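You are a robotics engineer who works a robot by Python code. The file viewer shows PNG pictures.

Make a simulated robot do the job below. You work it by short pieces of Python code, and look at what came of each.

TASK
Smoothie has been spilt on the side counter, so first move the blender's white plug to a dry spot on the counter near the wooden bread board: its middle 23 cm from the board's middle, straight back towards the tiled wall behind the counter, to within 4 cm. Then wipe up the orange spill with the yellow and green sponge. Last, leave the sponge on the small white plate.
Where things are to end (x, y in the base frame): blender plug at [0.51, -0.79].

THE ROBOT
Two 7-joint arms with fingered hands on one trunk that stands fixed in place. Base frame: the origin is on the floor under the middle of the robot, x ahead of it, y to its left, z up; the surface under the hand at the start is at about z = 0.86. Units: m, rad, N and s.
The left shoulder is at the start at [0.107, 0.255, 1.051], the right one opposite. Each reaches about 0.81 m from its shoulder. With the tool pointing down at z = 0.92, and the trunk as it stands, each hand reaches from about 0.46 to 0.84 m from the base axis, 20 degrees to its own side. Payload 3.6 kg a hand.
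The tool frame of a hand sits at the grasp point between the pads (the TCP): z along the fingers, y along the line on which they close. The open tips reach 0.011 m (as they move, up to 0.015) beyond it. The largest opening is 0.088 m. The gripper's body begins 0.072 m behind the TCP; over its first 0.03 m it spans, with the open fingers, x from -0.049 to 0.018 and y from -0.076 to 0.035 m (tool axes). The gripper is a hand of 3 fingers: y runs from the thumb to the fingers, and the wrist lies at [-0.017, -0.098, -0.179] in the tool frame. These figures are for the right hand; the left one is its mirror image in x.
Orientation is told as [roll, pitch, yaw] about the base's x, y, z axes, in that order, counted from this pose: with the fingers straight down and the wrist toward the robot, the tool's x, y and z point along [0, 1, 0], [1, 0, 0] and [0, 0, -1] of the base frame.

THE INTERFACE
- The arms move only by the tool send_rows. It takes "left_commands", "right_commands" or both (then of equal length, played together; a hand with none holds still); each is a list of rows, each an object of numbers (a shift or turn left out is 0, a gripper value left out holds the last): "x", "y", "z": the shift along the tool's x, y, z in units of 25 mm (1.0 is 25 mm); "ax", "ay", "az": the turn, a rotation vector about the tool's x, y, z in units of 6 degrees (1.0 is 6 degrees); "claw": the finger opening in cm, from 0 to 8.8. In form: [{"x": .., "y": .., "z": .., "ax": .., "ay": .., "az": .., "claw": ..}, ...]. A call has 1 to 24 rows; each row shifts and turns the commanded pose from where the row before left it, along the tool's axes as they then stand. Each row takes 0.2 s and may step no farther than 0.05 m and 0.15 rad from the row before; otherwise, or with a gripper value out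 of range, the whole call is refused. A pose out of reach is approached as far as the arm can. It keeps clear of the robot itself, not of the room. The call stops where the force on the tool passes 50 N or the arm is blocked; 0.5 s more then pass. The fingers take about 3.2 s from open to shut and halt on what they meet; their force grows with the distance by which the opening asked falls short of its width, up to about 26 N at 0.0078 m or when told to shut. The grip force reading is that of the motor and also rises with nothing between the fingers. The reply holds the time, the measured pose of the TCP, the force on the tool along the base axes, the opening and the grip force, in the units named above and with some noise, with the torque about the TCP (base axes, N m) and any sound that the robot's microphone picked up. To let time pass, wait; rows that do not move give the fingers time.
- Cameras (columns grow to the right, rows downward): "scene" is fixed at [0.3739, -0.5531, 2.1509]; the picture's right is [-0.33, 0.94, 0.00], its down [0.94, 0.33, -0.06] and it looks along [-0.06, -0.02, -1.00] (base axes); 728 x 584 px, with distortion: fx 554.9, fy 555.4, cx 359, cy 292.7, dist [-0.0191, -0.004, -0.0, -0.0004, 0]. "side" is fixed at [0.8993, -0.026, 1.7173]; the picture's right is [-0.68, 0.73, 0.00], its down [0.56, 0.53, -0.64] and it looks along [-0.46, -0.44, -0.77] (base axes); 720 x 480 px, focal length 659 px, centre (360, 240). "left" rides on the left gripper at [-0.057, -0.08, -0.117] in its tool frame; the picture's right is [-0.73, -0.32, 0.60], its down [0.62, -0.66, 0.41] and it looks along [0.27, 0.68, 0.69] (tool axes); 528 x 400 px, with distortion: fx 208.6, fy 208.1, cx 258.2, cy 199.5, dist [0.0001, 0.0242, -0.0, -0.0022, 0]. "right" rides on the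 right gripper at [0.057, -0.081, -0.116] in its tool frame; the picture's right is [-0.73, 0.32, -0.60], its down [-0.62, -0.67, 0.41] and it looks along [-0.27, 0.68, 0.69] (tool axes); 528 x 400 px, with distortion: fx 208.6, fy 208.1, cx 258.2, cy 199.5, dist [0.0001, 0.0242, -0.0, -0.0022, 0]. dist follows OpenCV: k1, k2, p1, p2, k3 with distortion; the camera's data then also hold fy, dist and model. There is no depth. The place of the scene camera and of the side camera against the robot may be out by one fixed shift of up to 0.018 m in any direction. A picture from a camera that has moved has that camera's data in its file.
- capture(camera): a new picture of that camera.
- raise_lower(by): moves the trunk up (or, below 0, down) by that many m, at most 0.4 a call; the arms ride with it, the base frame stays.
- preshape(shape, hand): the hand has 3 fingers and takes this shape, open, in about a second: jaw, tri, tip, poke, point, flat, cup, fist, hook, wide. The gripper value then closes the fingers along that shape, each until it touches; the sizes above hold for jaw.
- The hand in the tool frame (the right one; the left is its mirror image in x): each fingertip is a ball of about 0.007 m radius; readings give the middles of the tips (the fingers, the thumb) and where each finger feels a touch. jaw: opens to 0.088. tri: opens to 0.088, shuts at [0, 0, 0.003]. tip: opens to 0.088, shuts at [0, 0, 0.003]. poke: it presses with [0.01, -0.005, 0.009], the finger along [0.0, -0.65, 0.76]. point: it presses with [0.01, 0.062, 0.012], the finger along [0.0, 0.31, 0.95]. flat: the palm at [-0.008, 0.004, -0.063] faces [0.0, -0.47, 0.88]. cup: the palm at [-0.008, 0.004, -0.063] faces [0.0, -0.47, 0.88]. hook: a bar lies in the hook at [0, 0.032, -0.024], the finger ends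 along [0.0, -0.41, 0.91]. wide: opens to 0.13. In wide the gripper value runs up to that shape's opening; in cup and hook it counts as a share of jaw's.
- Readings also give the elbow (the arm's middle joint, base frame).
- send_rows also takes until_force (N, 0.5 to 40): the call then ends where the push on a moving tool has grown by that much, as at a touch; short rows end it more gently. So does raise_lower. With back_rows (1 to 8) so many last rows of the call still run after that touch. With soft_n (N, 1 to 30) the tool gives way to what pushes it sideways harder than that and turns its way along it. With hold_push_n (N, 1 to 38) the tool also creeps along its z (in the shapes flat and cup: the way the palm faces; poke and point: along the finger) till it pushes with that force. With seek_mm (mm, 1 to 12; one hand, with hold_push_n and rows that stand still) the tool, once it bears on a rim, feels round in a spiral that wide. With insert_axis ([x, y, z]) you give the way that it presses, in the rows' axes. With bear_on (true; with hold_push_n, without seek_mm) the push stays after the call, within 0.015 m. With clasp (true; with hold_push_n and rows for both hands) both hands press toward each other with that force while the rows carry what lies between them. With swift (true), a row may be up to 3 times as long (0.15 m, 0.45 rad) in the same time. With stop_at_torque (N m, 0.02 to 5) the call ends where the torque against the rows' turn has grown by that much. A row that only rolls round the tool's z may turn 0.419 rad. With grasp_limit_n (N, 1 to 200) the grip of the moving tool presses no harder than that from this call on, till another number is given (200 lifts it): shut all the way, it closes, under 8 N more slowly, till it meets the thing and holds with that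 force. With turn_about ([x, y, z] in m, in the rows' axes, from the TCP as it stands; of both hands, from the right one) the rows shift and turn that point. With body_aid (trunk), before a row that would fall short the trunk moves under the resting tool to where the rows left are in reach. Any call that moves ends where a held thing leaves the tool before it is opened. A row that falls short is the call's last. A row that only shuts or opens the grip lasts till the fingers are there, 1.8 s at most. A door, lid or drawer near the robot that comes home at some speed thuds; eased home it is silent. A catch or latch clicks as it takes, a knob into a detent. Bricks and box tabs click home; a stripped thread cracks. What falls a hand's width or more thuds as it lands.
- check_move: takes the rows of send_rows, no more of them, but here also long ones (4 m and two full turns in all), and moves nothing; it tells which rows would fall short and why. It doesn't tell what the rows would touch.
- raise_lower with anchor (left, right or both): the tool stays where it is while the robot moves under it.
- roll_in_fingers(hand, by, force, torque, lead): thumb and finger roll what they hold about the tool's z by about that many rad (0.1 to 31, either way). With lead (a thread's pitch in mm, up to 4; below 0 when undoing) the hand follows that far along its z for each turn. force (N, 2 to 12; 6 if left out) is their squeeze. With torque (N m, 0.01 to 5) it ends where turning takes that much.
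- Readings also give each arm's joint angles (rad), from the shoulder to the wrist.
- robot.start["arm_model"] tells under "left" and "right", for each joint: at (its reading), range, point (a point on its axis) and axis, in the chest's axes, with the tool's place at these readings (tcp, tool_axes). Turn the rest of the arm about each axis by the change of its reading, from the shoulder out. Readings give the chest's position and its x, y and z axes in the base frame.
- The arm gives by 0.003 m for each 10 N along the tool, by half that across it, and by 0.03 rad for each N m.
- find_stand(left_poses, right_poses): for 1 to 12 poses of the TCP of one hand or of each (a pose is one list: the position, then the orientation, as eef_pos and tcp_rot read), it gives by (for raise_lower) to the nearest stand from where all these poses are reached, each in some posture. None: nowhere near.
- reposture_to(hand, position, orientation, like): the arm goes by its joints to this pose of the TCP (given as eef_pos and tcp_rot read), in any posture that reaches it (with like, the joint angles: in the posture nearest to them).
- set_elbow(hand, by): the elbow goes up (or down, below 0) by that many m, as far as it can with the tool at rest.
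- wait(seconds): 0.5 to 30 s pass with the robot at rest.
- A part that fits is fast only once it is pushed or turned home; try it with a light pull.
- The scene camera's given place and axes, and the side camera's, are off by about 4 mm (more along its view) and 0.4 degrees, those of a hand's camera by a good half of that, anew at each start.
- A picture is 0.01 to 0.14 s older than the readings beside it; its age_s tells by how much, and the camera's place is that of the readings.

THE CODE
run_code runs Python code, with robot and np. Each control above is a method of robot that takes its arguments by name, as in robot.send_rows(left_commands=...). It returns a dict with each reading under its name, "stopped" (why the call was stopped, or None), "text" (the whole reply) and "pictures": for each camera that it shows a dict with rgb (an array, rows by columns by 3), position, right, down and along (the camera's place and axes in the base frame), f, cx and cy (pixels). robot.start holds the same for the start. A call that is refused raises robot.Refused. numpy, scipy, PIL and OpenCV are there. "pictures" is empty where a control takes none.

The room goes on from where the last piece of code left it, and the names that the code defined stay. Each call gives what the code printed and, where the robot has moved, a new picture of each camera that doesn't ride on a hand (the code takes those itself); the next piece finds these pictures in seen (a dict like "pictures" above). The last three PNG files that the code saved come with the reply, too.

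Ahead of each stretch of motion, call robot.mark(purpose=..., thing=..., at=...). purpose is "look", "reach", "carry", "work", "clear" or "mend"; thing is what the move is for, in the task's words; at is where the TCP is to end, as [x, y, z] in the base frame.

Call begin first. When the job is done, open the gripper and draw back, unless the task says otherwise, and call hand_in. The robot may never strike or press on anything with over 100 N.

Request:
begin()

```text
The code runs in /workdir/runs/start0.
time_s: 0.0
left_eef_pos: [0.4484, -0.0617, 1.1693]
left_tcp_rot: [0.003, 0.002, -0.001]
left_ft_force: [0.1, 0.5, 0.2]
left_wrist_torque: [0.04, -0.01, -0.02]
left_width: 0.0876
left_gripper_force: 0.1
left_shape: jaw
left_fingertips: [[-0.0096, 0.0511, 0.0032], [0.0101, 0.0509, 0.003], [-0.001, -0.0504, 0.0011]]
left_joint angles: [2.33, -0.047, -1.112, 1.461, 1.386, -2.014, 1.44]
left_elbow: [0.3676, 0.2135, 1.2204]
right_eef_pos: [0.3246, -0.4473, 1.1224]
right_tcp_rot: [0.0, 0.0, 0.0]
right_ft_force: [0.4, -0.7, -0.8]
right_wrist_torque: [-0.02, 0.0, 0.0]
right_width: 0.0877
right_gripper_force: 0.1
right_shape: jaw
right_fingertips: [[0.0099, 0.0511, 0.0031], [-0.0097, 0.0512, 0.0028], [0.0003, -0.0512, 0.0013]]
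right_joint angles: [-0.093, 1.506, 1.473, 2.11, 1.81, -2.016, 0.531]
right_elbow: [0.1141, -0.5693, 1.0552]
trunk travel left (down, up): [-0.197, 0.561]
chest position: [0.0908, -0.0006, 1.0534]
chest axes: [[0.973, 0.0004, -0.2309], [0.0, 1.0, 0.0016], [0.2309, -0.0015, 0.973]]
at 0 s; pictures: scene, side
```

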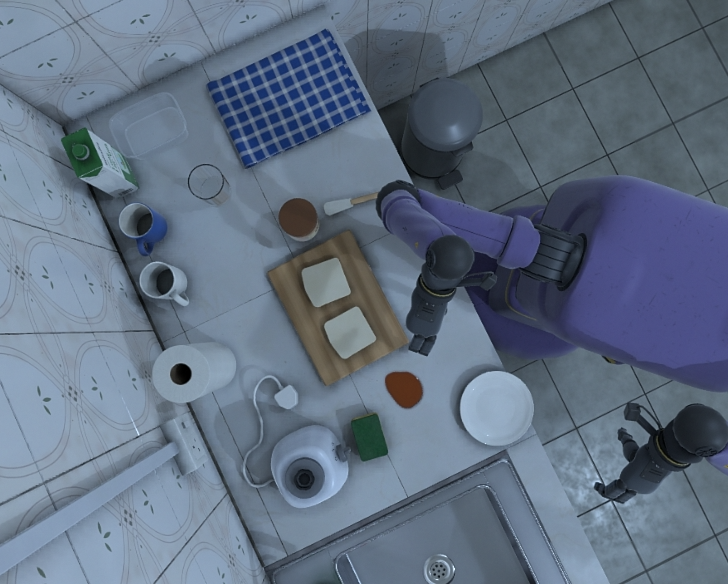

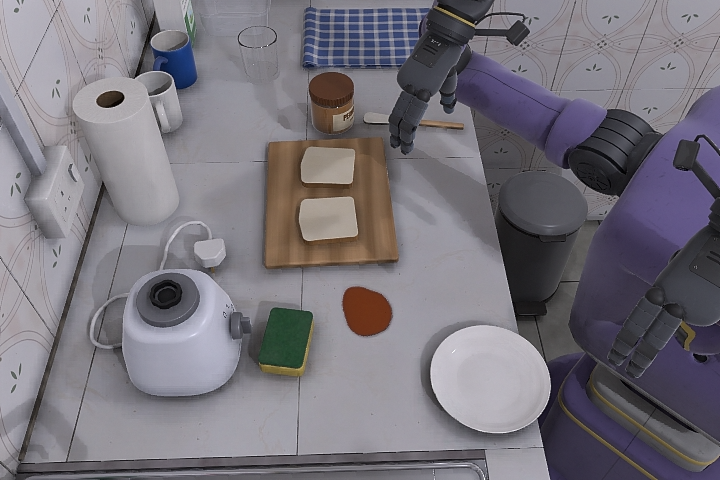

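```python
import cv2, json
from PIL import Image
S=robot.start
print(S.keys())
for k,p in S['pictures'].items():
    print(k,{a:(b if a!='rgb' else b.shape) for a,b in p.items()})
print(json.dumps(S['arm_model'],default=str))
def up(p,box,s,name):
    im=Image.fromarray(p['rgb'].astype(np.uint8)).crop(box)
    im=im.resize((im.width*s,im.height*s),Image.BICUBIC); im.save(name)
P0=S['pictures']
up(P0['scene'],(140,300,440,530),4,'a.png')
up(P0['side'],(60,170,420,420),3,'b.png')
r=robot.capture(camera='right')
print(r.keys()); 
up(r['pictures']['right'],(0,0,528,400),2,'c.png')
```

```text
dict_keys(['stopped', 'text', 'time_s', 'left_eef_pos', 'left_tcp_rot', 'left_ft_force', 'left_wrist_torque', 'left_width', 'left_gripper_force', 'left_shape', 'left_fingertips', 'left_joint angles', 'left_elbow', 'right_eef_pos', 'right_tcp_rot', 'right_ft_force', 'right_wrist_torque', 'right_width', 'right_gripper_force', 'right_shape', 'right_fingertips', 'right_joint angles', 'right_elbow', 'trunk travel left (down, up)', 'chest position', 'chest axes', 'pictures', 'arm_model'])
scene {'position': array([ 0.3739, -0.5531,  2.1509]), 'right': array([-0.3324,  0.9431,  0.    ]), 'down': array([ 0.9414,  0.3318, -0.0602]), 'along': array([-0.0568, -0.02  , -0.9982]), 'f': 554.9, 'cx': 359.0, 'cy': 292.7, 'fy': 555.4, 'dist': array([-0.0191, -0.004 , -0.    , -0.0004,  0.    ]), 'model': 'radial', 'age_s': 0.084, 'rgb': (584, 728, 3)}
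right {'position': array([ 0.2444, -0.3898,  1.2385]), 'right': array([ 0.3203, -0.7343,  0.5985]), 'down': array([-0.6647, -0.6244, -0.4102]), 'along': array([ 0.6749, -0.2664, -0.6881]), 'f': 208.6, 'cx': 258.2, 'cy': 199.5, 'fy': 208.1, 'dist': array([ 0.0001,  0.0242, -0.    , -0.0022,  0.    ]), 'model': 'radial', 'age_s': 0.035, 'rgb': (400, 528, 3)}
left {'position': array([ 0.3686, -0.1189,  1.2861]), 'right': array([-0.3181, -0.7343, -0.5997]), 'down': array([-0.6648,  0.6238, -0.4111]), 'along': array([ 0.6759,  0.2679, -0.6865]), 'f': 208.6, 'cx': 258.2, 'cy': 199.5, 'fy': 208.1, 'dist': array([ 0.0001,  0.0242, -0.    , -0.0022,  0.    ]), 'model': 'radial', 'age_s': 0.049, 'rgb': (400, 528, 3)}
side {'position': array([ 0.8993, -0.026 ,  1.7173]), 'right': array([-0.6843,  0.7292,  0.    ]), 'down': array([ 0.562 ,  0.5275, -0.6371]), 'along': array([-0.4646, -0.436 , -0.7707]), 'f': 659.4, 'cx': 360.0, 'cy': 240.0, 'age_s': 0.08, 'rgb': (480, 720, 3)}
{"left": {"at": [2.33054, -0.04712, -1.11177, 1.46136, 1.38632, -2.01463, 1.43937], "range": [[-1.15192, 2.96706], [-0.40143, 2.56563], [-2.56563, 2.56563], [0.03491, 2.51327], [-2.86234, 2.86234], [-2.00713, 2.00713], [-3.00197, 3.00197]], "point": [[0.0164, 0.1882, 0.0], [0.0164, 0.2563, -0.0001], [0.084, 0.2519, 0.0645], [0.2318, 0.2157, 0.2238], [0.2302, 0.1348, 0.2767], [0.18, -0.0405, 0.3484], [0.2225, -0.0405, 0.3134]], "axis": [[-0.0004, -1.0, 0.0015], [-0.6911, 0.0014, 0.7228], [-0.7219, 0.0464, -0.6904], [0.6043, -0.4438, -0.6617], [0.2562, 0.8946, -0.3661], [-0.6309, -0.1322, -0.7645], [-0.7714, 0.0013, 0.6363]], "slides": [false, false, false, false, false, false, false], "tcp": [0.3169, -0.0575, 0.1972], "tool_axes": [[0.0003, 1.0, -0.0017], [0.9724, 0.0001, 0.2331], [0.2331, -0.0017, -0.9724]]},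 "right": {"at": [-0.0918, 1.50587, 1.47271, 2.1108, 1.81043, -2.01673, 0.53006], "range": [[-1.15192, 2.96706], [-0.40143, 2.56563], [-2.56563, 2.56563], [0.03491, 2.51327], [-2.86234, 2.86234], [-2.00713, 2.00713], [-3.00197, 3.00197]], "point": [[0.0163, -0.1849, 0.0006], [0.0162, -0.253, 0.0007], [0.0157, -0.3464, -0.0052], [0.0197, -0.5662, 0.0096], [0.0373, -0.5498, 0.1032], [0.069, -0.4599, 0.2743], [0.1115, -0.4601, 0.2394]], "axis": [[-0.0004, -1.0, 0.0015], [-0.9961, 0.0005, 0.0883], [-0.0061, -0.998, -0.0631], [-0.9827, -0.0057, 0.1853], [0.1621, 0.4589, 0.8736], [0.3207, -0.8617, 0.3932], [0.7721, -0.0026, -0.6355]], "slides": [false, false, false, false, false, false, false], "tcp": [0.206, -0.4438, 0.1232], "tool_axes": [[0.0007, 1.0, -0.0033], [0.9722, 0.0001, 0.2342], [0.2342, -0.0034, -0.9722]]}}
dict_keys(['stopped', 'text', 'taken', 'pictures'])
at 0 s; pictures: a.png, b.png, c.png
```

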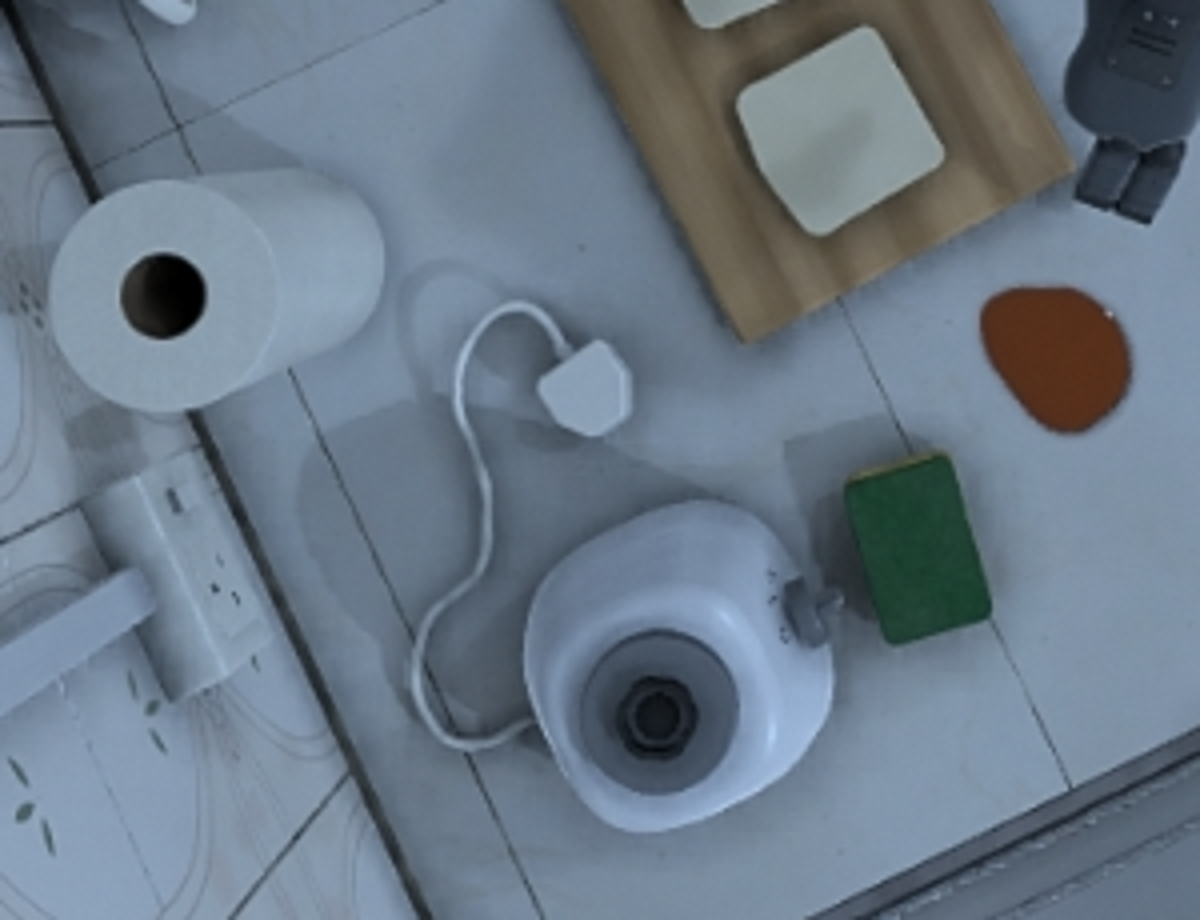

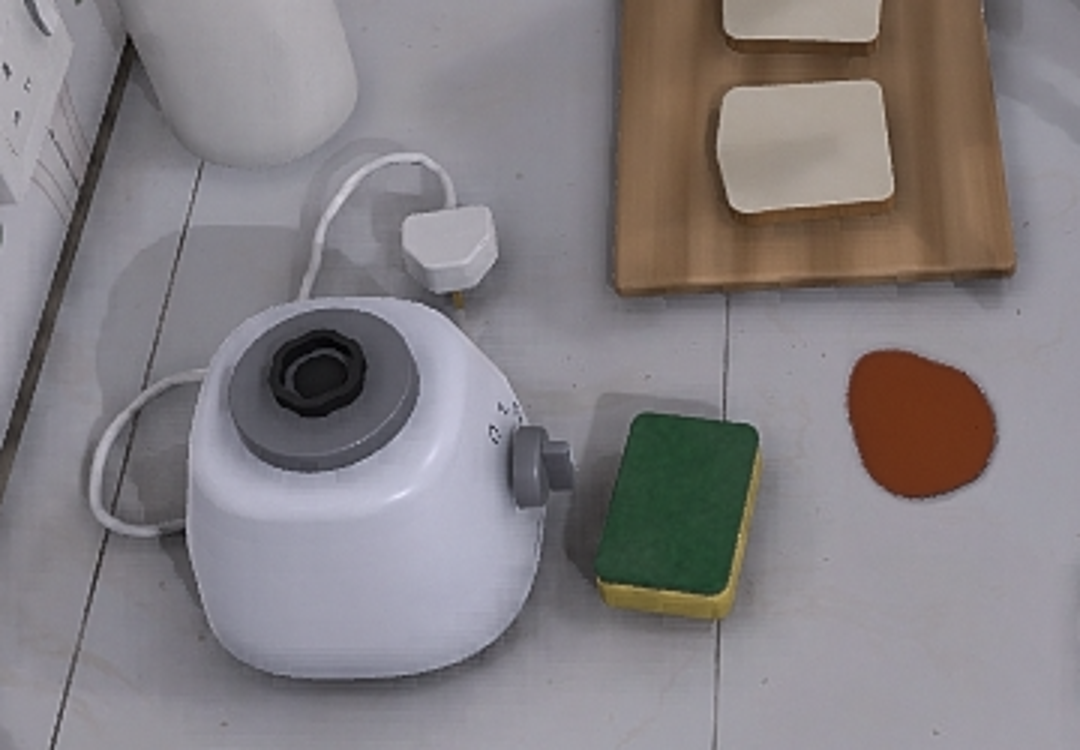

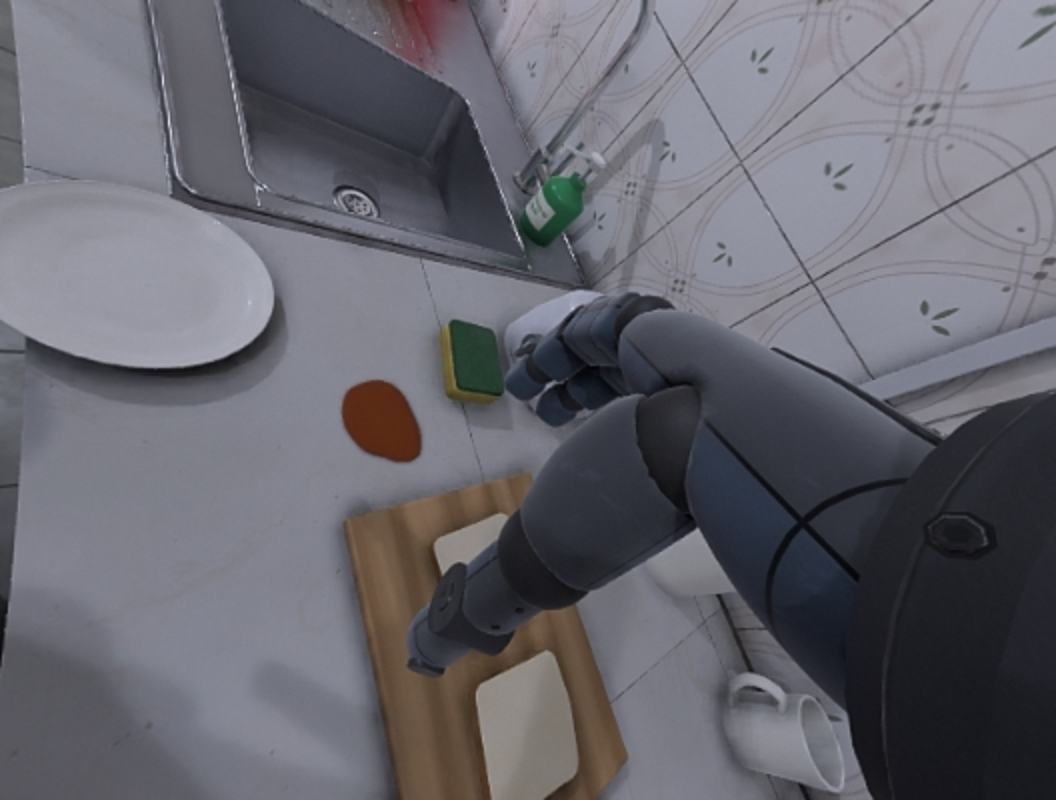

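```python
from scipy.spatial.transform import Rotation as Rot
def KD(p):
    K=np.array([[p['f'],0,p['cx']],[0,p.get('fy',p['f']),p['cy']],[0,0,1.]])
    return K,np.array(p.get('dist',np.zeros(5)),float)
def axes(p):
    M=np.array([p['right'],p['down'],p['along']],float).T
    u,s,vt=np.linalg.svd(M); return u@vt
def ray(p,uv):
    K,D=KD(p)
    x=cv2.undistortPointsIter(np.array([[uv]],float),K,D,None,None,(3,100,1e-9))[0,0]
    d=axes(p)@np.array([x[0],x[1],1]); return np.array(p['position'],float),d/np.linalg.norm(d)
def onz(p,uv,z):
    o,d=ray(p,uv); return o+d*(z-o[2])/d[2]
def proj(p,X):
    K,D=KD(p); X=np.atleast_2d(np.array(X,float))
    c=(X-np.array(p['position']))@axes(p)
    return cv2.projectPoints(c,np.zeros(3),np.zeros(3),K,D)[0][:,0]
def tri(*obs):
    A=np.zeros((3,3));b=np.zeros(3);R=[]
    for p,uv in obs:
        o,d=ray(p,uv);M=np.eye(3)-np.outer(d,d);A+=M;b+=M@o;R.append((o,M))
    X=np.linalg.solve(A,b)
    return X,[round(float(np.linalg.norm(M@(X-o))),4) for o,M in R]
np.set_printoptions(precision=4,suppress=True)
sc,sd,rh=P0['scene'],P0['side'],r['pictures']['right']
A=lambda x,y:(140+(x+.5)/4-.5,300+(y+.5)/4-.5)
B=lambda x,y:(60+(x+.5)/3-.5,170+(y+.5)/3-.5)
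C=lambda x,y:((x+.5)/2-.5,(y+.5)/2-.5)
for n,a,b,c in [('spill',A(1057,355),B(920,420),C(381,420)),('sponge',A(918,549),B(680,502),C(476,358)),('boardFL',A(1074,168),B(1016,262),C(346,521)),('boardBL',A(748,343),B(616,283),C(530,474)),('plug',A(587,389),B(447,236),None),('seam-sink',A(1071,787),(297,455),C(421,259))]:
    print(n,tri((sc,a),(sd,b)))
    if c: print('   ',tri((sc,a),(rh,c)),tri((sd,b),(rh,c)),onz(rh,c,.86))
up(sc,(250,360,320,425),14,'a.png')
up(sd,(170,210,240,285),14,'b.png')
up(P0['left'],(0,0,528,400),2,'c.png')
```

```text
spill (array([ 0.4756, -0.4083,  0.8569]), [0.0013, 0.0013])
    (array([ 0.4735, -0.411 ,  0.8567]), [0.0038, 0.0038]) (array([ 0.4743, -0.4133,  0.8516]), [0.0017, 0.0017]) [ 0.47   -0.4143  0.86  ]
sponge (array([ 0.6028, -0.4498,  0.882 ]), [0.0018, 0.0018])
    (array([ 0.5994, -0.4524,  0.887 ]), [0.0036, 0.0036]) (array([ 0.6036, -0.4547,  0.8799]), [0.0024, 0.0024]) [ 0.625  -0.4607  0.86  ]
boardFL (array([ 0.3703, -0.4352,  0.8684]), [0.0009, 0.0009])
    (array([ 0.3677, -0.4382,  0.8755]), [0.0036, 0.0036]) (array([ 0.3685, -0.4405,  0.8637]), [0.0024, 0.0024]) [ 0.3707 -0.4433  0.86  ]
boardBL (array([ 0.5285, -0.5802,  0.8706]), [0.0033, 0.0033])
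    (array([ 0.5223, -0.5814,  0.8778]), [0.0045, 0.0045]) (array([ 0.528 , -0.589 ,  0.8649]), [0.0023, 0.0023]) [ 0.5328 -0.5943  0.86  ]
plug (array([ 0.5796, -0.6559,  0.8928]), [0.0024, 0.0024])
seam-sink (array([ 0.7069, -0.3196,  0.8522]), [0.0021, 0.0021])
    (array([ 0.7038, -0.3233,  0.857 ]), [0.0041, 0.0041]) (array([ 0.7088, -0.3241,  0.8507]), [0.0026, 0.0026]) [ 0.6992 -0.328   0.86  ]
at 0 s; pictures: a.png, b.png, c.png
```

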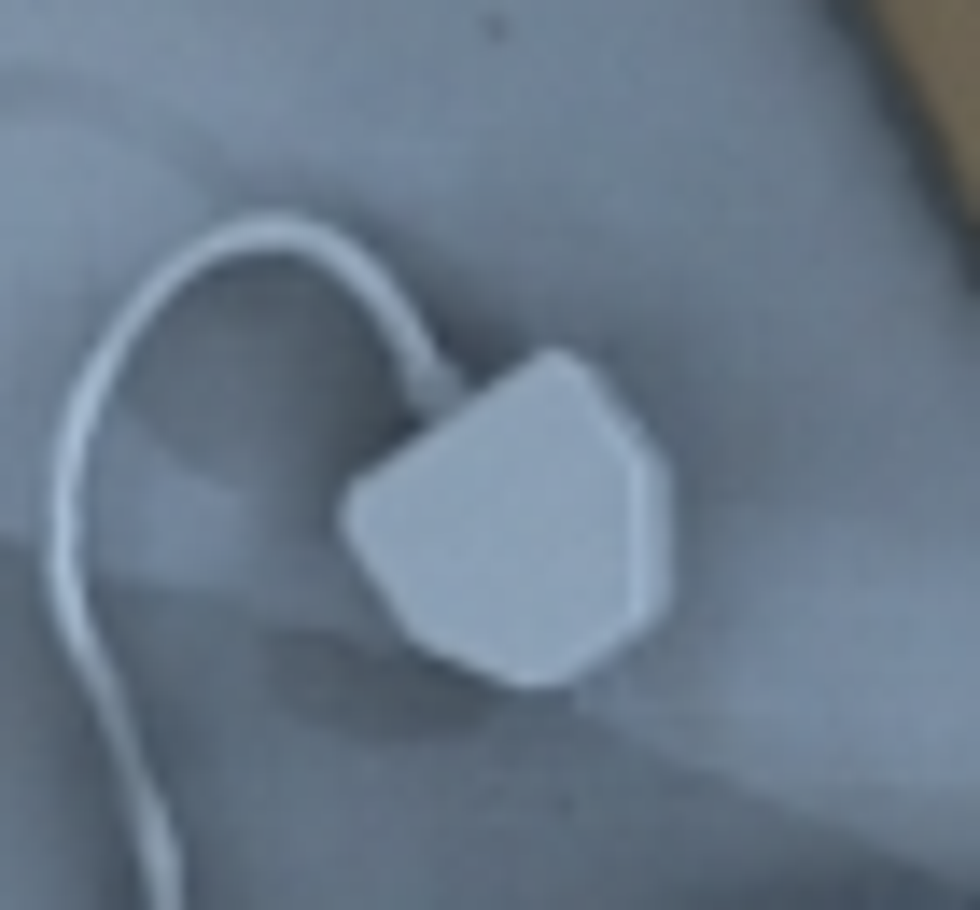

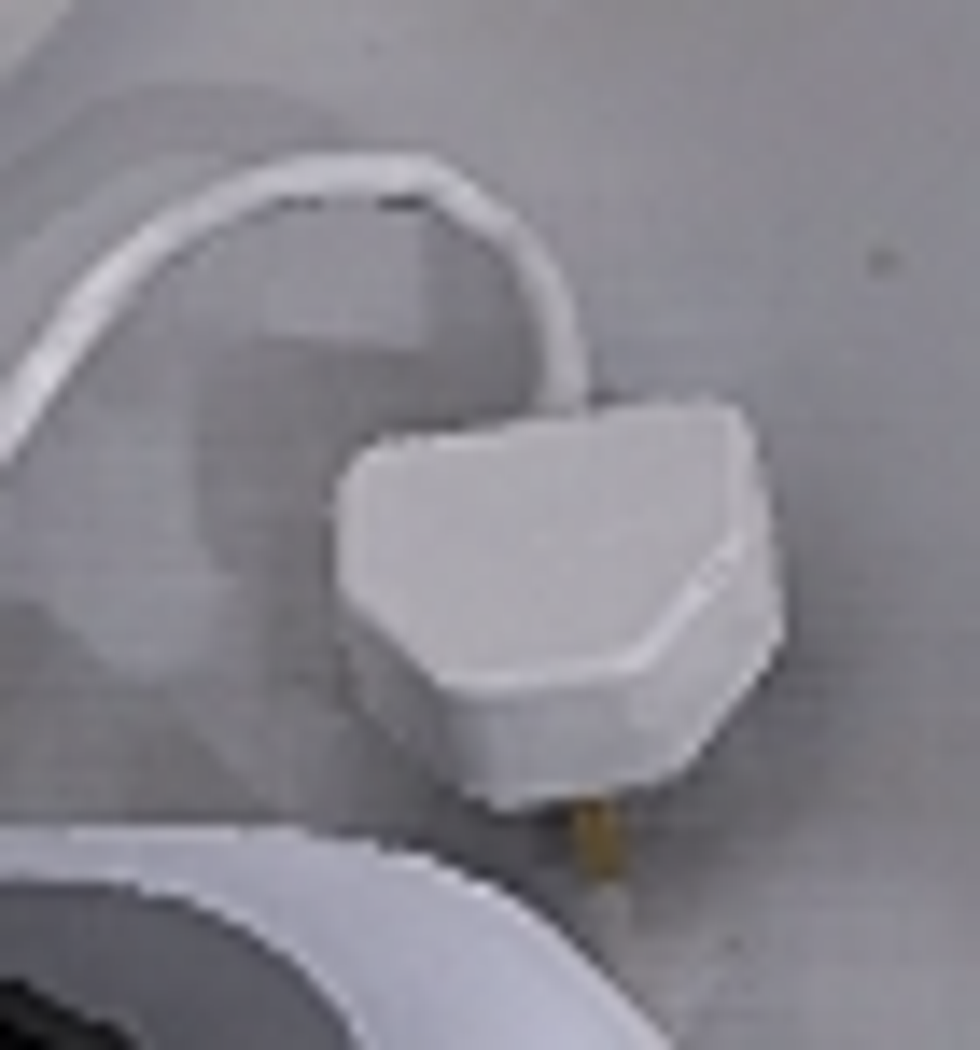

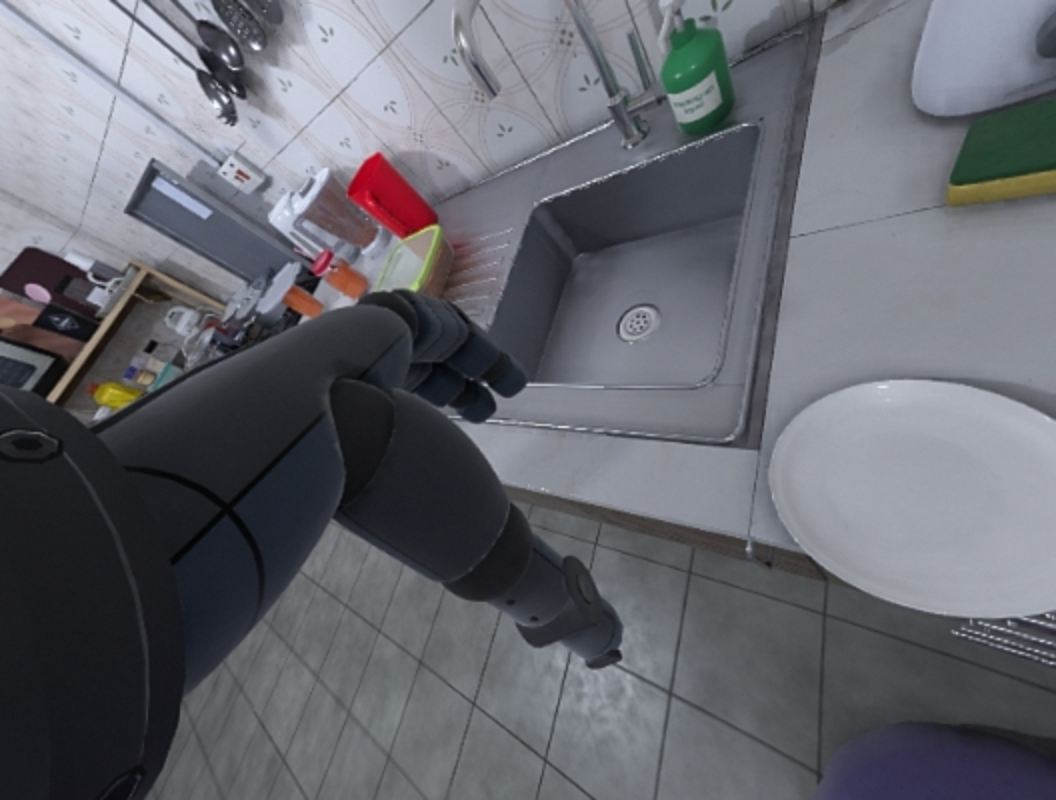

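```python
A2=lambda x,y:(250+(x+.5)/14-.5,360+(y+.5)/14-.5)
B2=lambda x,y:(170+(x+.5)/14-.5,210+(y+.5)/14-.5)
cs=[((555,350),(735,405)),((635,455),(747,535)),((635,615),(635,665)),((530,688),(450,685)),((410,635),(345,580)),((343,505),(350,450))]
for a,b in cs: print(tri((sc,A2(*a)),(sd,B2(*b))), onz(sc,A2(*a),.895),onz(sd,B2(*b),.895))
print('pin',onz(sd,B2(605,880),.855))
print('roll top',tri((sc,A(163,296)),(sd,(110,99))))
print('blender top',tri((sc,A(658,715)),(sd,B(318,370))))
print('knob',tri((sc,A(838,600)),(sd,B(565,455))))
print('mug',tri((sc,(158,279)),(sd,(153,84))))
print('jar',tri((sc,(297,216)),(sd,(331,87))))
print('glass',tri((sc,(206,181)),(sd,(257,37))))
print('plate',tri((sc,(496.5,407.5)),(sd,(490,378))))
bc=[onz(sc,u,.87) for u in [(268,270),(350,229),(408,341.5),(327,385)]]
print('board',bc,np.mean(bc,0))
print('cord apex',tri((sc,A2(275,228)),(sd,B2(400,170))))
def topmap(p,z,name,pts=[],x0=0.1,x1=1.0,y0=-1.1,y1=-0.1,s=1000):
    # image: right = -y, up=+x
    xs=np.linspace(x1,x0,int((x1-x0)*s)); ys=np.linspace(y1,y0,int((y1-y0)*s))
    X,Y=np.meshgrid(xs,ys,indexing='ij')
    uv=proj(p,np.c_[X.ravel(),Y.ravel(),np.full(X.size,z)]).reshape(*X.shape,2).astype(np.float32)
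    im=cv2.remap(p['rgb'].astype(np.uint8),uv[...,0],uv[...,1],cv2.INTER_CUBIC)
    f=lambda x,y:(int((y1-y)*s),int((x1-x)*s))
    for x in np.arange(np.ceil(x0*10)/10,x1,.1):
        cv2.line(im,f(x,y0),f(x,y1),(255,255,0),1); cv2.putText(im,'%.1f'%x,f(x,y1),0,.5,(255,0,0),1)
    for y in np.arange(np.ceil(y0*10)/10,y1,.1):
        cv2.line(im,f(x0,y),f(x1,y),(255,255,0),1); cv2.putText(im,'%.1f'%y,f(x1-20/s,y),0,.5,(255,0,0),1)
    for q in pts: cv2.circle(im,f(q[0],q[1]),int(q[2]*s),(255,0,0),1)
    Image.fromarray(im).save(name)
topmap(sc,.857,'a.png',[(.51,-.79,.04),(.51,-.79,.003)])
topmap(sd,.857,'b.png',[(.51,-.79,.04),(.51,-.79,.003)])
```

```text
(array([ 0.5512, -0.6589,  0.8902]), [0.0016, 0.0016]) [ 0.5494 -0.6575  0.895 ] [ 0.5543 -0.6564  0.895 ]
(array([ 0.5629, -0.6413,  0.8916]), [0.0021, 0.0021]) [ 0.5608 -0.6398  0.895 ] [ 0.5657 -0.6403  0.895 ]
(array([ 0.5859, -0.6322,  0.8967]), [0.0018, 0.0018]) [ 0.5847 -0.6312  0.895 ] [ 0.5865 -0.6348  0.895 ]
(array([ 0.6023, -0.6441,  0.8979]), [0.0019, 0.0019]) [ 0.6012 -0.6431  0.895 ] [ 0.6026 -0.6478  0.895 ]
(array([ 0.6008, -0.6651,  0.8976]), [0.002, 0.002]) [ 0.5997 -0.6641  0.895 ] [ 0.6013 -0.6686  0.895 ]
(array([ 0.5864, -0.6831,  0.893 ]), [0.0027, 0.0027]) [ 0.5839 -0.6813  0.895 ] [ 0.589  -0.6835  0.895 ]
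pin [ 0.5938 -0.6419  0.855 ]
roll top (array([ 0.5742, -0.846 ,  1.0855]), [0.0018, 0.0018])
blender top (array([ 0.7066, -0.5572,  0.997 ]), [0.0027, 0.0027])
knob (array([ 0.6366, -0.4859,  0.9242]), [0.0029, 0.0029])
mug (array([ 0.4245, -1.0009,  0.9504]), [0.0022, 0.0022])
jar (array([ 0.1914, -0.764 ,  0.9377]), [0.0014, 0.0014])
glass (array([ 0.1867, -0.9787,  0.9473]), [0.0022, 0.0022])
plate (array([ 0.4456, -0.1954,  0.8685]), [0.0018, 0.0018])
board [array([ 0.3215, -0.7953,  0.87  ]), array([ 0.1679, -0.6479,  0.87  ]), array([ 0.3696, -0.4351,  0.87  ]), array([ 0.525 , -0.5775,  0.87  ])] [ 0.346 -0.614  0.87 ]
cord apex (array([ 0.5521, -0.7113,  0.8915]), [0.0069, 0.0069])
at 0 s; pictures: a.png, b.png
```

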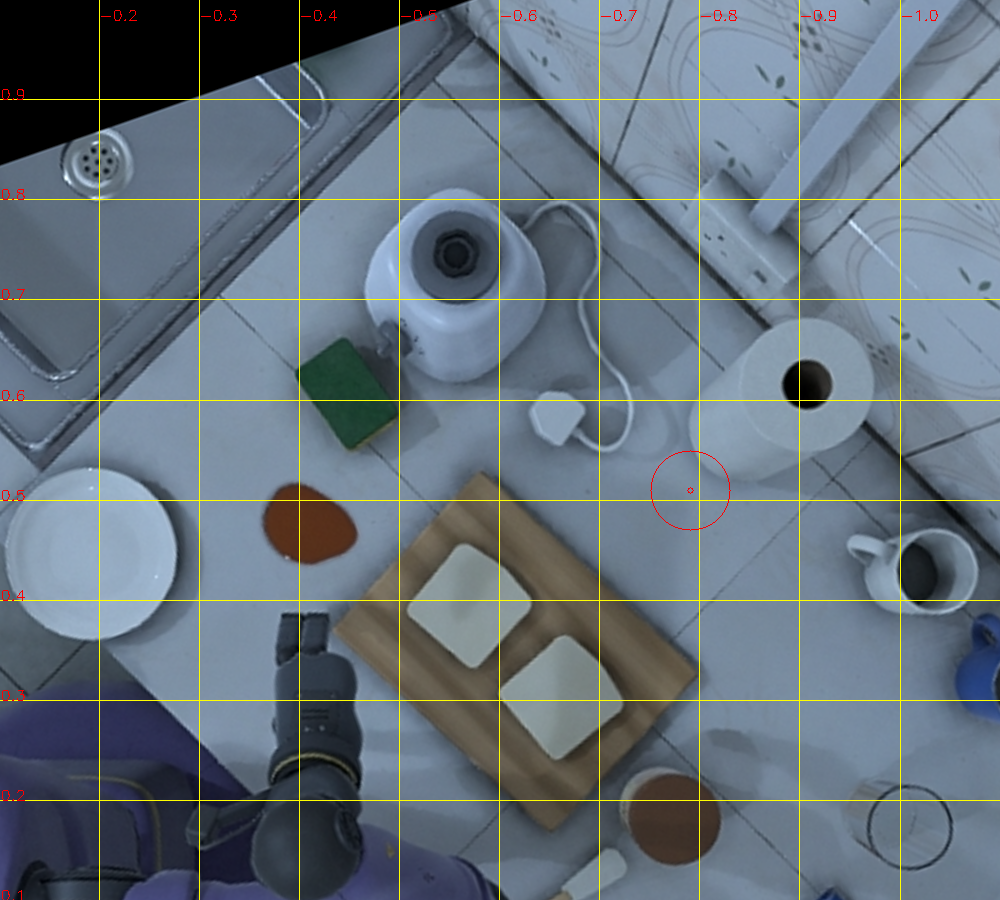

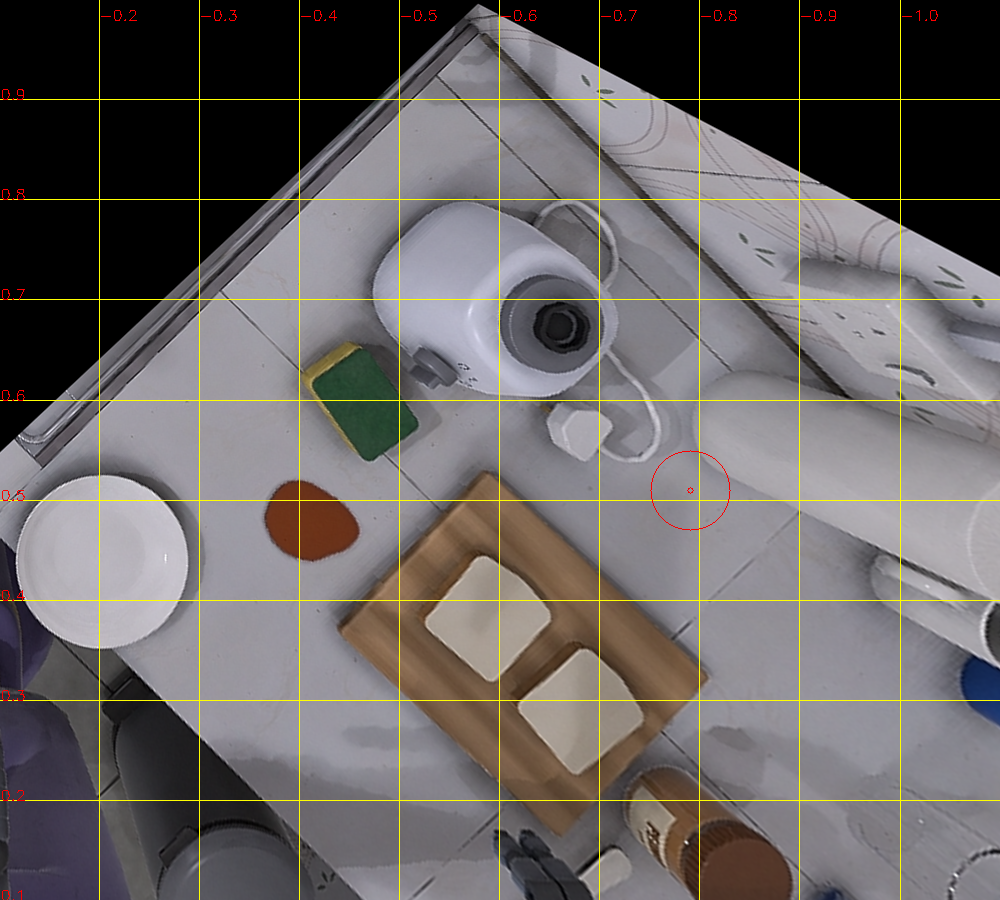

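```python
cord_sc=[A(*q) for q in [(568,354),(553,328),(537,311),(518,305),(497,312),(475,335),(461,365),(458,400),(468,440),(484,480),(489,520),(486,555),(470,585),(440,607),(422,635),(416,675),(422,710),(442,737),(470,746),(500,738),(530,722)]]
cord_sd=np.array([B(*q) for q in [(451,206),(448,185),(438,166),(420,157),(395,158),(365,172),(340,198),(323,228),(315,260),(305,297)]])
cord_sd2=np.array([B(*q) for q in [(205,375),(165,383),(130,410),(104,445),(95,485),(100,512),(120,528),(150,531),(185,524)]])
def dens(c): 
    t=np.linspace(0,len(c)-1,200); return np.c_[np.interp(t,range(len(c)),c[:,0]),np.interp(t,range(len(c)),c[:,1])]
D=np.r_[dens(cord_sd),dens(cord_sd2)]
off=np.array([0.003,-0.0028,0])
for q in cord_sc:
    zs=np.linspace(.85,.92,71)
    X=np.array([onz(sc,q,z)+off for z in zs]); uv=proj(sd,X)
    d=np.linalg.norm(uv[:,None]-D[None],axis=2).min(1); i=d.argmin(); print(X[i],round(d[i],2))
X=np.array([onz(sc,q,.872) for q in cord_sc]); print('len',np.linalg.norm(np.diff(X,axis=0),axis=1).sum())
print('roll r',np.linalg.norm(onz(sc,A(50,296),1.085)-onz(sc,A(277,296),1.085))/2)
for a,b in [((843,485),(636,410)),((948,453),(762,424)),((994,615),(727,597)),((888,648),(594,579))]:
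    print(tri((sc,A(*a)),(sd,B(*b))))
def Rt(rpy): return Rot.from_euler('xyz',rpy).as_matrix()@np.array([[0,1,0],[1,0,0],[0,0,-1.]]).T
for yaw in [-33,-15,0,15,30]:
    print(yaw,robot.find_stand(right_poses=[[.497,-.775,.885,0,0,np.radians(yaw)]])['text'])
up(sd,(240,290,330,390),10,'a.png')
up(rh,(205,145,275,215),12,'b.png')
```

```text
[ 0.566  -0.6739  0.892 ] 0.07
[ 0.558  -0.6889  0.872 ] 0.15
[ 0.5513 -0.7003  0.877 ] 0.07
[ 0.5507 -0.7108  0.884 ] 0.14
[ 0.5578 -0.7202  0.888 ] 0.12
[ 0.5739 -0.7273  0.889 ] 0.16
[ 0.5929 -0.7295  0.886 ] 0.19
[ 0.6134 -0.7254  0.878 ] 0.1
[ 0.6348 -0.7137  0.867 ] 0.1
[ 0.652  -0.6968  0.872 ] 0.58
[ 0.6665 -0.6839  0.897 ] 7.0
[ 0.6803 -0.6769  0.917 ] 14.97
[ 0.7102 -0.6842  0.872 ] 6.77
[ 0.727  -0.6958  0.874 ] 0.2
[ 0.7449 -0.7     0.875 ] 0.14
[ 0.7677 -0.6958  0.873 ] 0.15
[ 0.7887 -0.6871  0.861 ] 0.04
[ 0.7953 -0.67    0.873 ] 0.04
[ 0.7976 -0.654   0.864 ] 0.1
[ 0.788  -0.6395  0.863 ] 0.04
[ 0.7729 -0.6262  0.866 ] 1.56
len 0.375385832736111
roll r 0.054447958874989315
(array([ 0.5829, -0.5023,  0.887 ]), [0.0024, 0.0024])
(array([ 0.5457, -0.4516,  0.8857]), [0.0013, 0.0013])
(array([ 0.623 , -0.3965,  0.8806]), [0.0011, 0.0011])
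(array([ 0.6601, -0.4475,  0.8837]), [0.0018, 0.0018])
-33 by: -0.1
-15 by: None
0 by: None
15 by: None
30 by: None
at 0 s; pictures: scene, side, a.png, b.png
```

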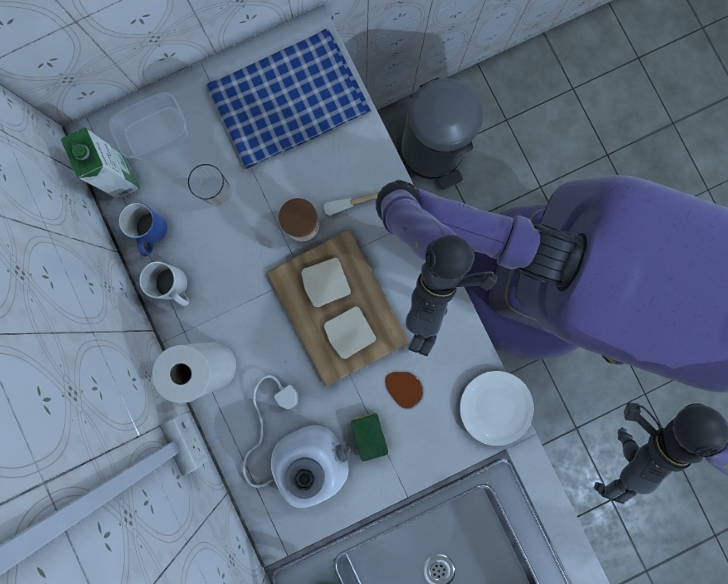

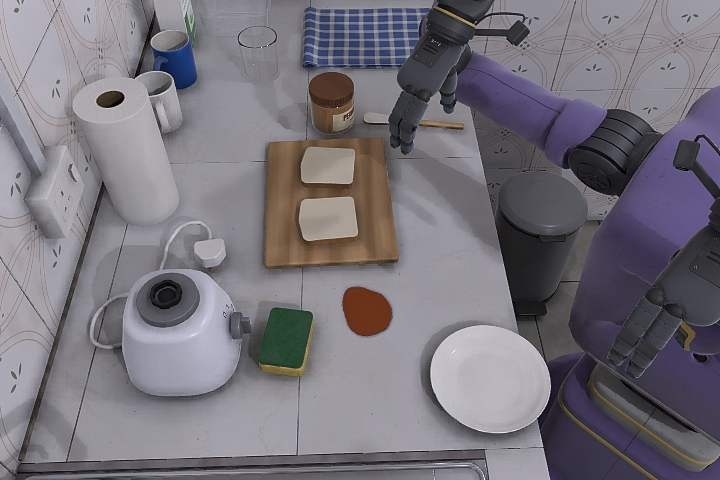

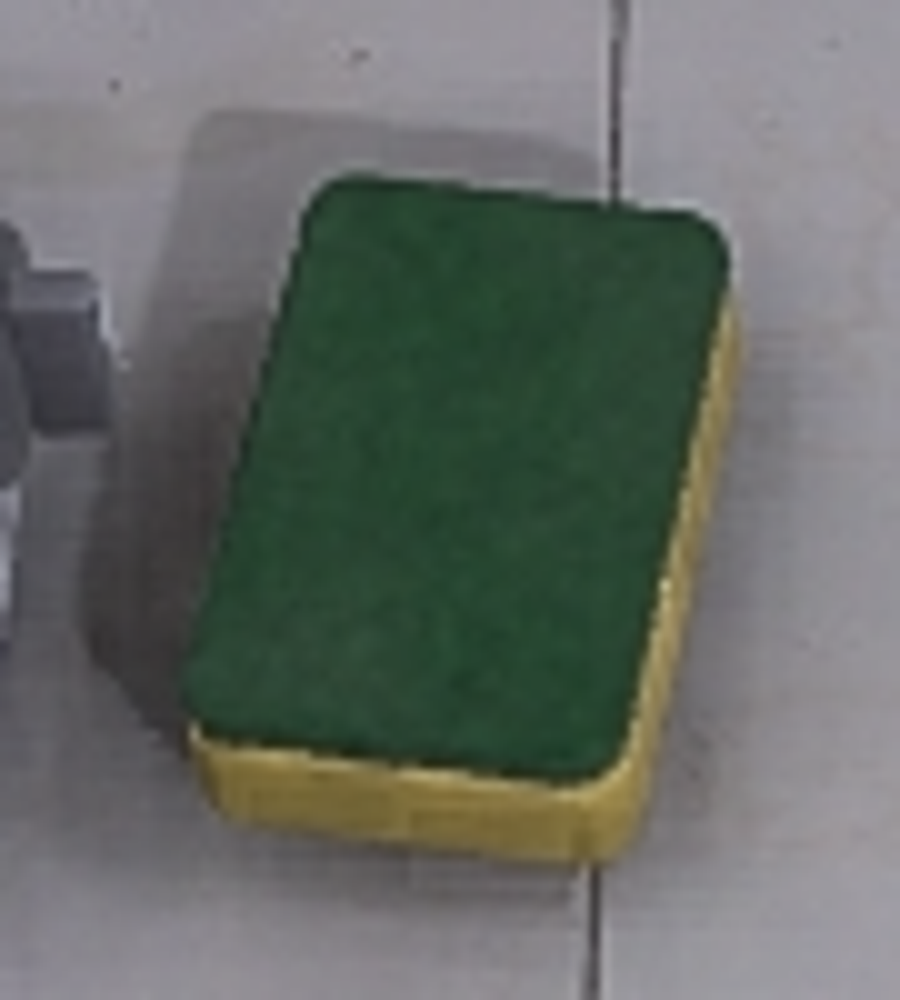

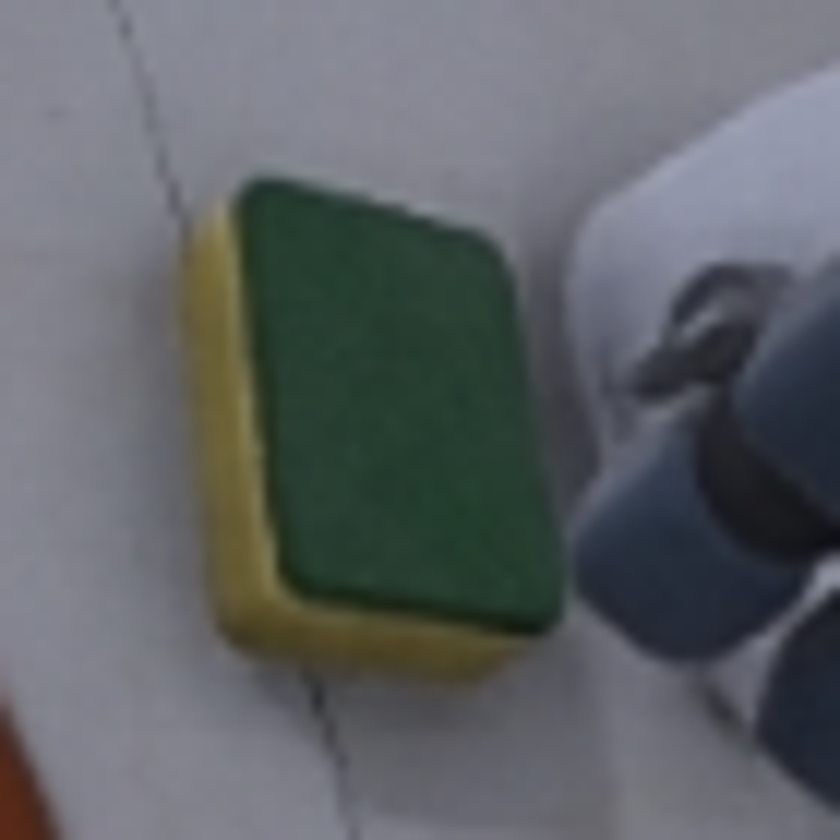

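```python
from scipy.spatial.transform import Slerp
from scipy.interpolate import CubicSpline, PchipInterpolator
def Rd(yaw,pitch=0,roll=0): return Rt(np.radians([roll,pitch,yaw]))
def rpy(R): return Rot.from_matrix(R@np.array([[0,1,0],[1,0,0],[0,0,-1.]])).as_euler('xyz')
def pose(r,h='right'): return np.array(r[h+'_eef_pos'],float),Rt(r[h+'_tcp_rot'])
def mkrows(p0,R0,poses,claws=None):
    rows=[]
    for i,(p,R) in enumerate(poses):
        d=R0.T@(np.array(p)-p0)/.025; a=np.degrees(Rot.from_matrix(R0.T@R).as_rotvec())/6
        row=dict(zip(['x','y','z','ax','ay','az'],map(float,np.r_[d,a])))
        if claws is not None and claws[i] is not None: row['claw']=float(claws[i])
        rows.append(row); p0,R0=np.array(p),R
    return rows
last=S
p0,R0=pose(last)
for name,p,R in [('pick',(.574,-.668,.884),Rd(-33)),('pickup',(.574,-.668,.95),Rd(-33)),('place',(.497,-.775,.884),Rd(-33)),('place8',(.497,-.775,.884),Rd(-33,-8)),('place8up',(.497,-.775,.92),Rd(-33,-8)),('place-15/8',(.497,-.775,.884),Rd(-15,-8)),('place0 roll',(.497,-.775,.884),Rd(0,-5,-20)),('place20 roll',(.497,-.775,.884),Rd(20,-5,-30)),('pick roll',(.574,-.668,.884),Rd(-33,-5,-20))]:
    print(name,p+R@np.array([-.017,-.098,-.179]),robot.check_move(right_commands=mkrows(p0,R0,[(p,R)]))['text'])
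```

```text
pick [ 0.4826 -0.6289  1.063 ] every row is in reach
right fingertips at the last pose, as now bent (base frame): [[0.621, -0.687, 0.884], [0.61, -0.703, 0.884], [0.53, -0.639, 0.886]]
pickup [ 0.4826 -0.6289  1.129 ] every row is in reach
right fingertips at the last pose, as now bent (base frame): [[0.621, -0.686, 0.95], [0.61, -0.703, 0.95], [0.53, -0.639, 0.952]]
place [ 0.4056 -0.7359  1.063 ] every row is in reach
right fingertips at the last pose, as now bent (base frame): [[0.544, -0.794, 0.884], [0.533, -0.81, 0.884], [0.453, -0.746, 0.886]]
place8 [ 0.3855 -0.7228  1.0476] every row is in reach
right fingertips at the last pose, as now bent (base frame): [[0.544, -0.793, 0.891], [0.533, -0.81, 0.891], [0.453, -0.747, 0.879]]
place8up [ 0.3855 -0.7228  1.0836] every row is in reach
right fingertips at the last pose, as now bent (base frame): [[0.544, -0.793, 0.927], [0.533, -0.81, 0.927], [0.453, -0.747, 0.915]]
place-15/8 [ 0.3748 -0.7599  1.0476] every row is in reach
right fingertips at the last pose, as now bent (base frame): [[0.547, -0.778, 0.891], [0.542, -0.797, 0.891], [0.447, -0.761, 0.879]]
place0 roll [ 0.3842 -0.7298  1.0488] every row is in reach
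right fingertips at the last pose, as now bent (base frame): [[0.547, -0.766, 0.886], [0.546, -0.785, 0.892], [0.445, -0.774, 0.882]]
place20 roll [ 0.3663 -0.743   1.0384] every row is in reach
right fingertips at the last pose, as now bent (base frame): [[0.541, -0.75, 0.884], [0.547, -0.766, 0.894], [0.448, -0.792, 0.882]]
pick roll [ 0.504  -0.5686  1.0488] every row is in reach
right fingertips at the last pose, as now bent (base frame): [[0.62, -0.688, 0.885], [0.609, -0.703, 0.892], [0.53, -0.64, 0.882]]
at 0 s; pictures: scene, side
```

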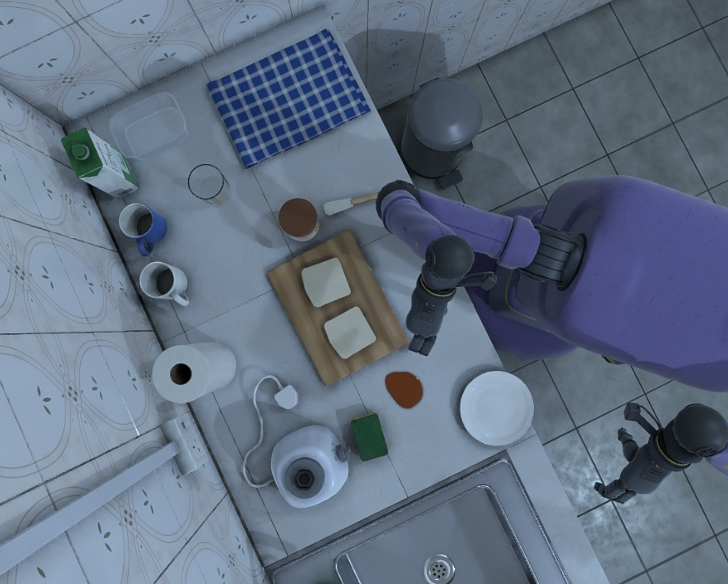

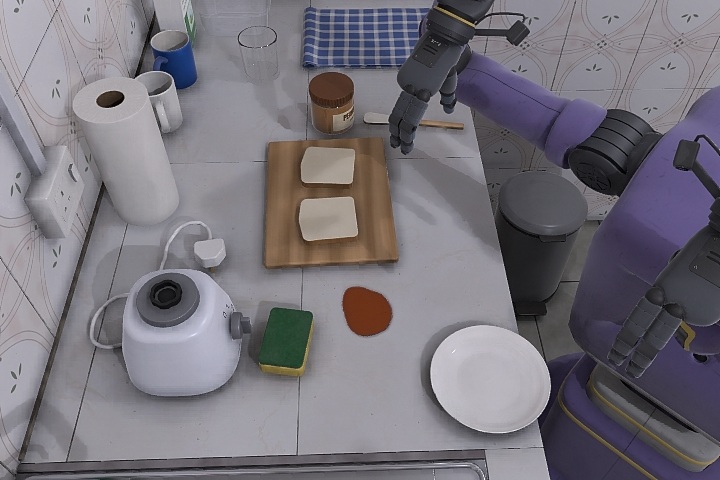

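```python
for roll in [0,-20,-30]:
  for pitch in [0,-5]:
    out=[]
    for yaw in [-10,0,10,20,30,40]:
        Rp=Rd(yaw,pitch,roll); t=np.array([.503,-.770,.895])+.010*np.array([np.sin(np.radians(yaw)),-np.cos(np.radians(yaw)),0])
        tx=robot.check_move(right_commands=mkrows(p0,R0,[((.574,-.668,.96),Rd(-33,pitch,roll)),((.574,-.668,.884),Rd(-33,pitch,roll)),(t,Rp)]))['text']
        w=t+Rp@np.array([-.017,-.098,-.179])
        out.append((yaw,tx.startswith('every'),round(float(np.linalg.norm(w-[.107,-.255,1.051])),3)))
    print(roll,pitch,out)
print(tx)
```

```text
0 0 [(-10, True, 0.602), (0, False, 0.619), (10, False, 0.636), (20, False, 0.654), (30, False, 0.672), (40, False, 0.688)]
0 -5 [(-10, True, 0.592), (0, False, 0.611), (10, False, 0.632), (20, False, 0.652), (30, False, 0.672), (40, False, 0.691)]
-20 0 [(-10, True, 0.555), (0, True, 0.565), (10, True, 0.578), (20, True, 0.593), (30, False, 0.609), (40, False, 0.627)]
-20 -5 [(-10, True, 0.545), (0, True, 0.557), (10, True, 0.572), (20, True, 0.59), (30, False, 0.609), (40, False, 0.63)]
-30 0 [(-10, True, 0.534), (0, True, 0.54), (10, True, 0.55), (20, True, 0.563), (30, True, 0.579), (40, True, 0.598)]
-30 -5 [(-10, True, 0.524), (0, True, 0.532), (10, True, 0.545), (20, True, 0.561), (30, True, 0.58), (40, True, 0.601)]
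every row is in reach
right fingertips at the last pose, as now bent (base frame): [[0.543, -0.738, 0.895], [0.553, -0.752, 0.905], [0.469, -0.81, 0.893]]
at 0 s; pictures: scene, side
```

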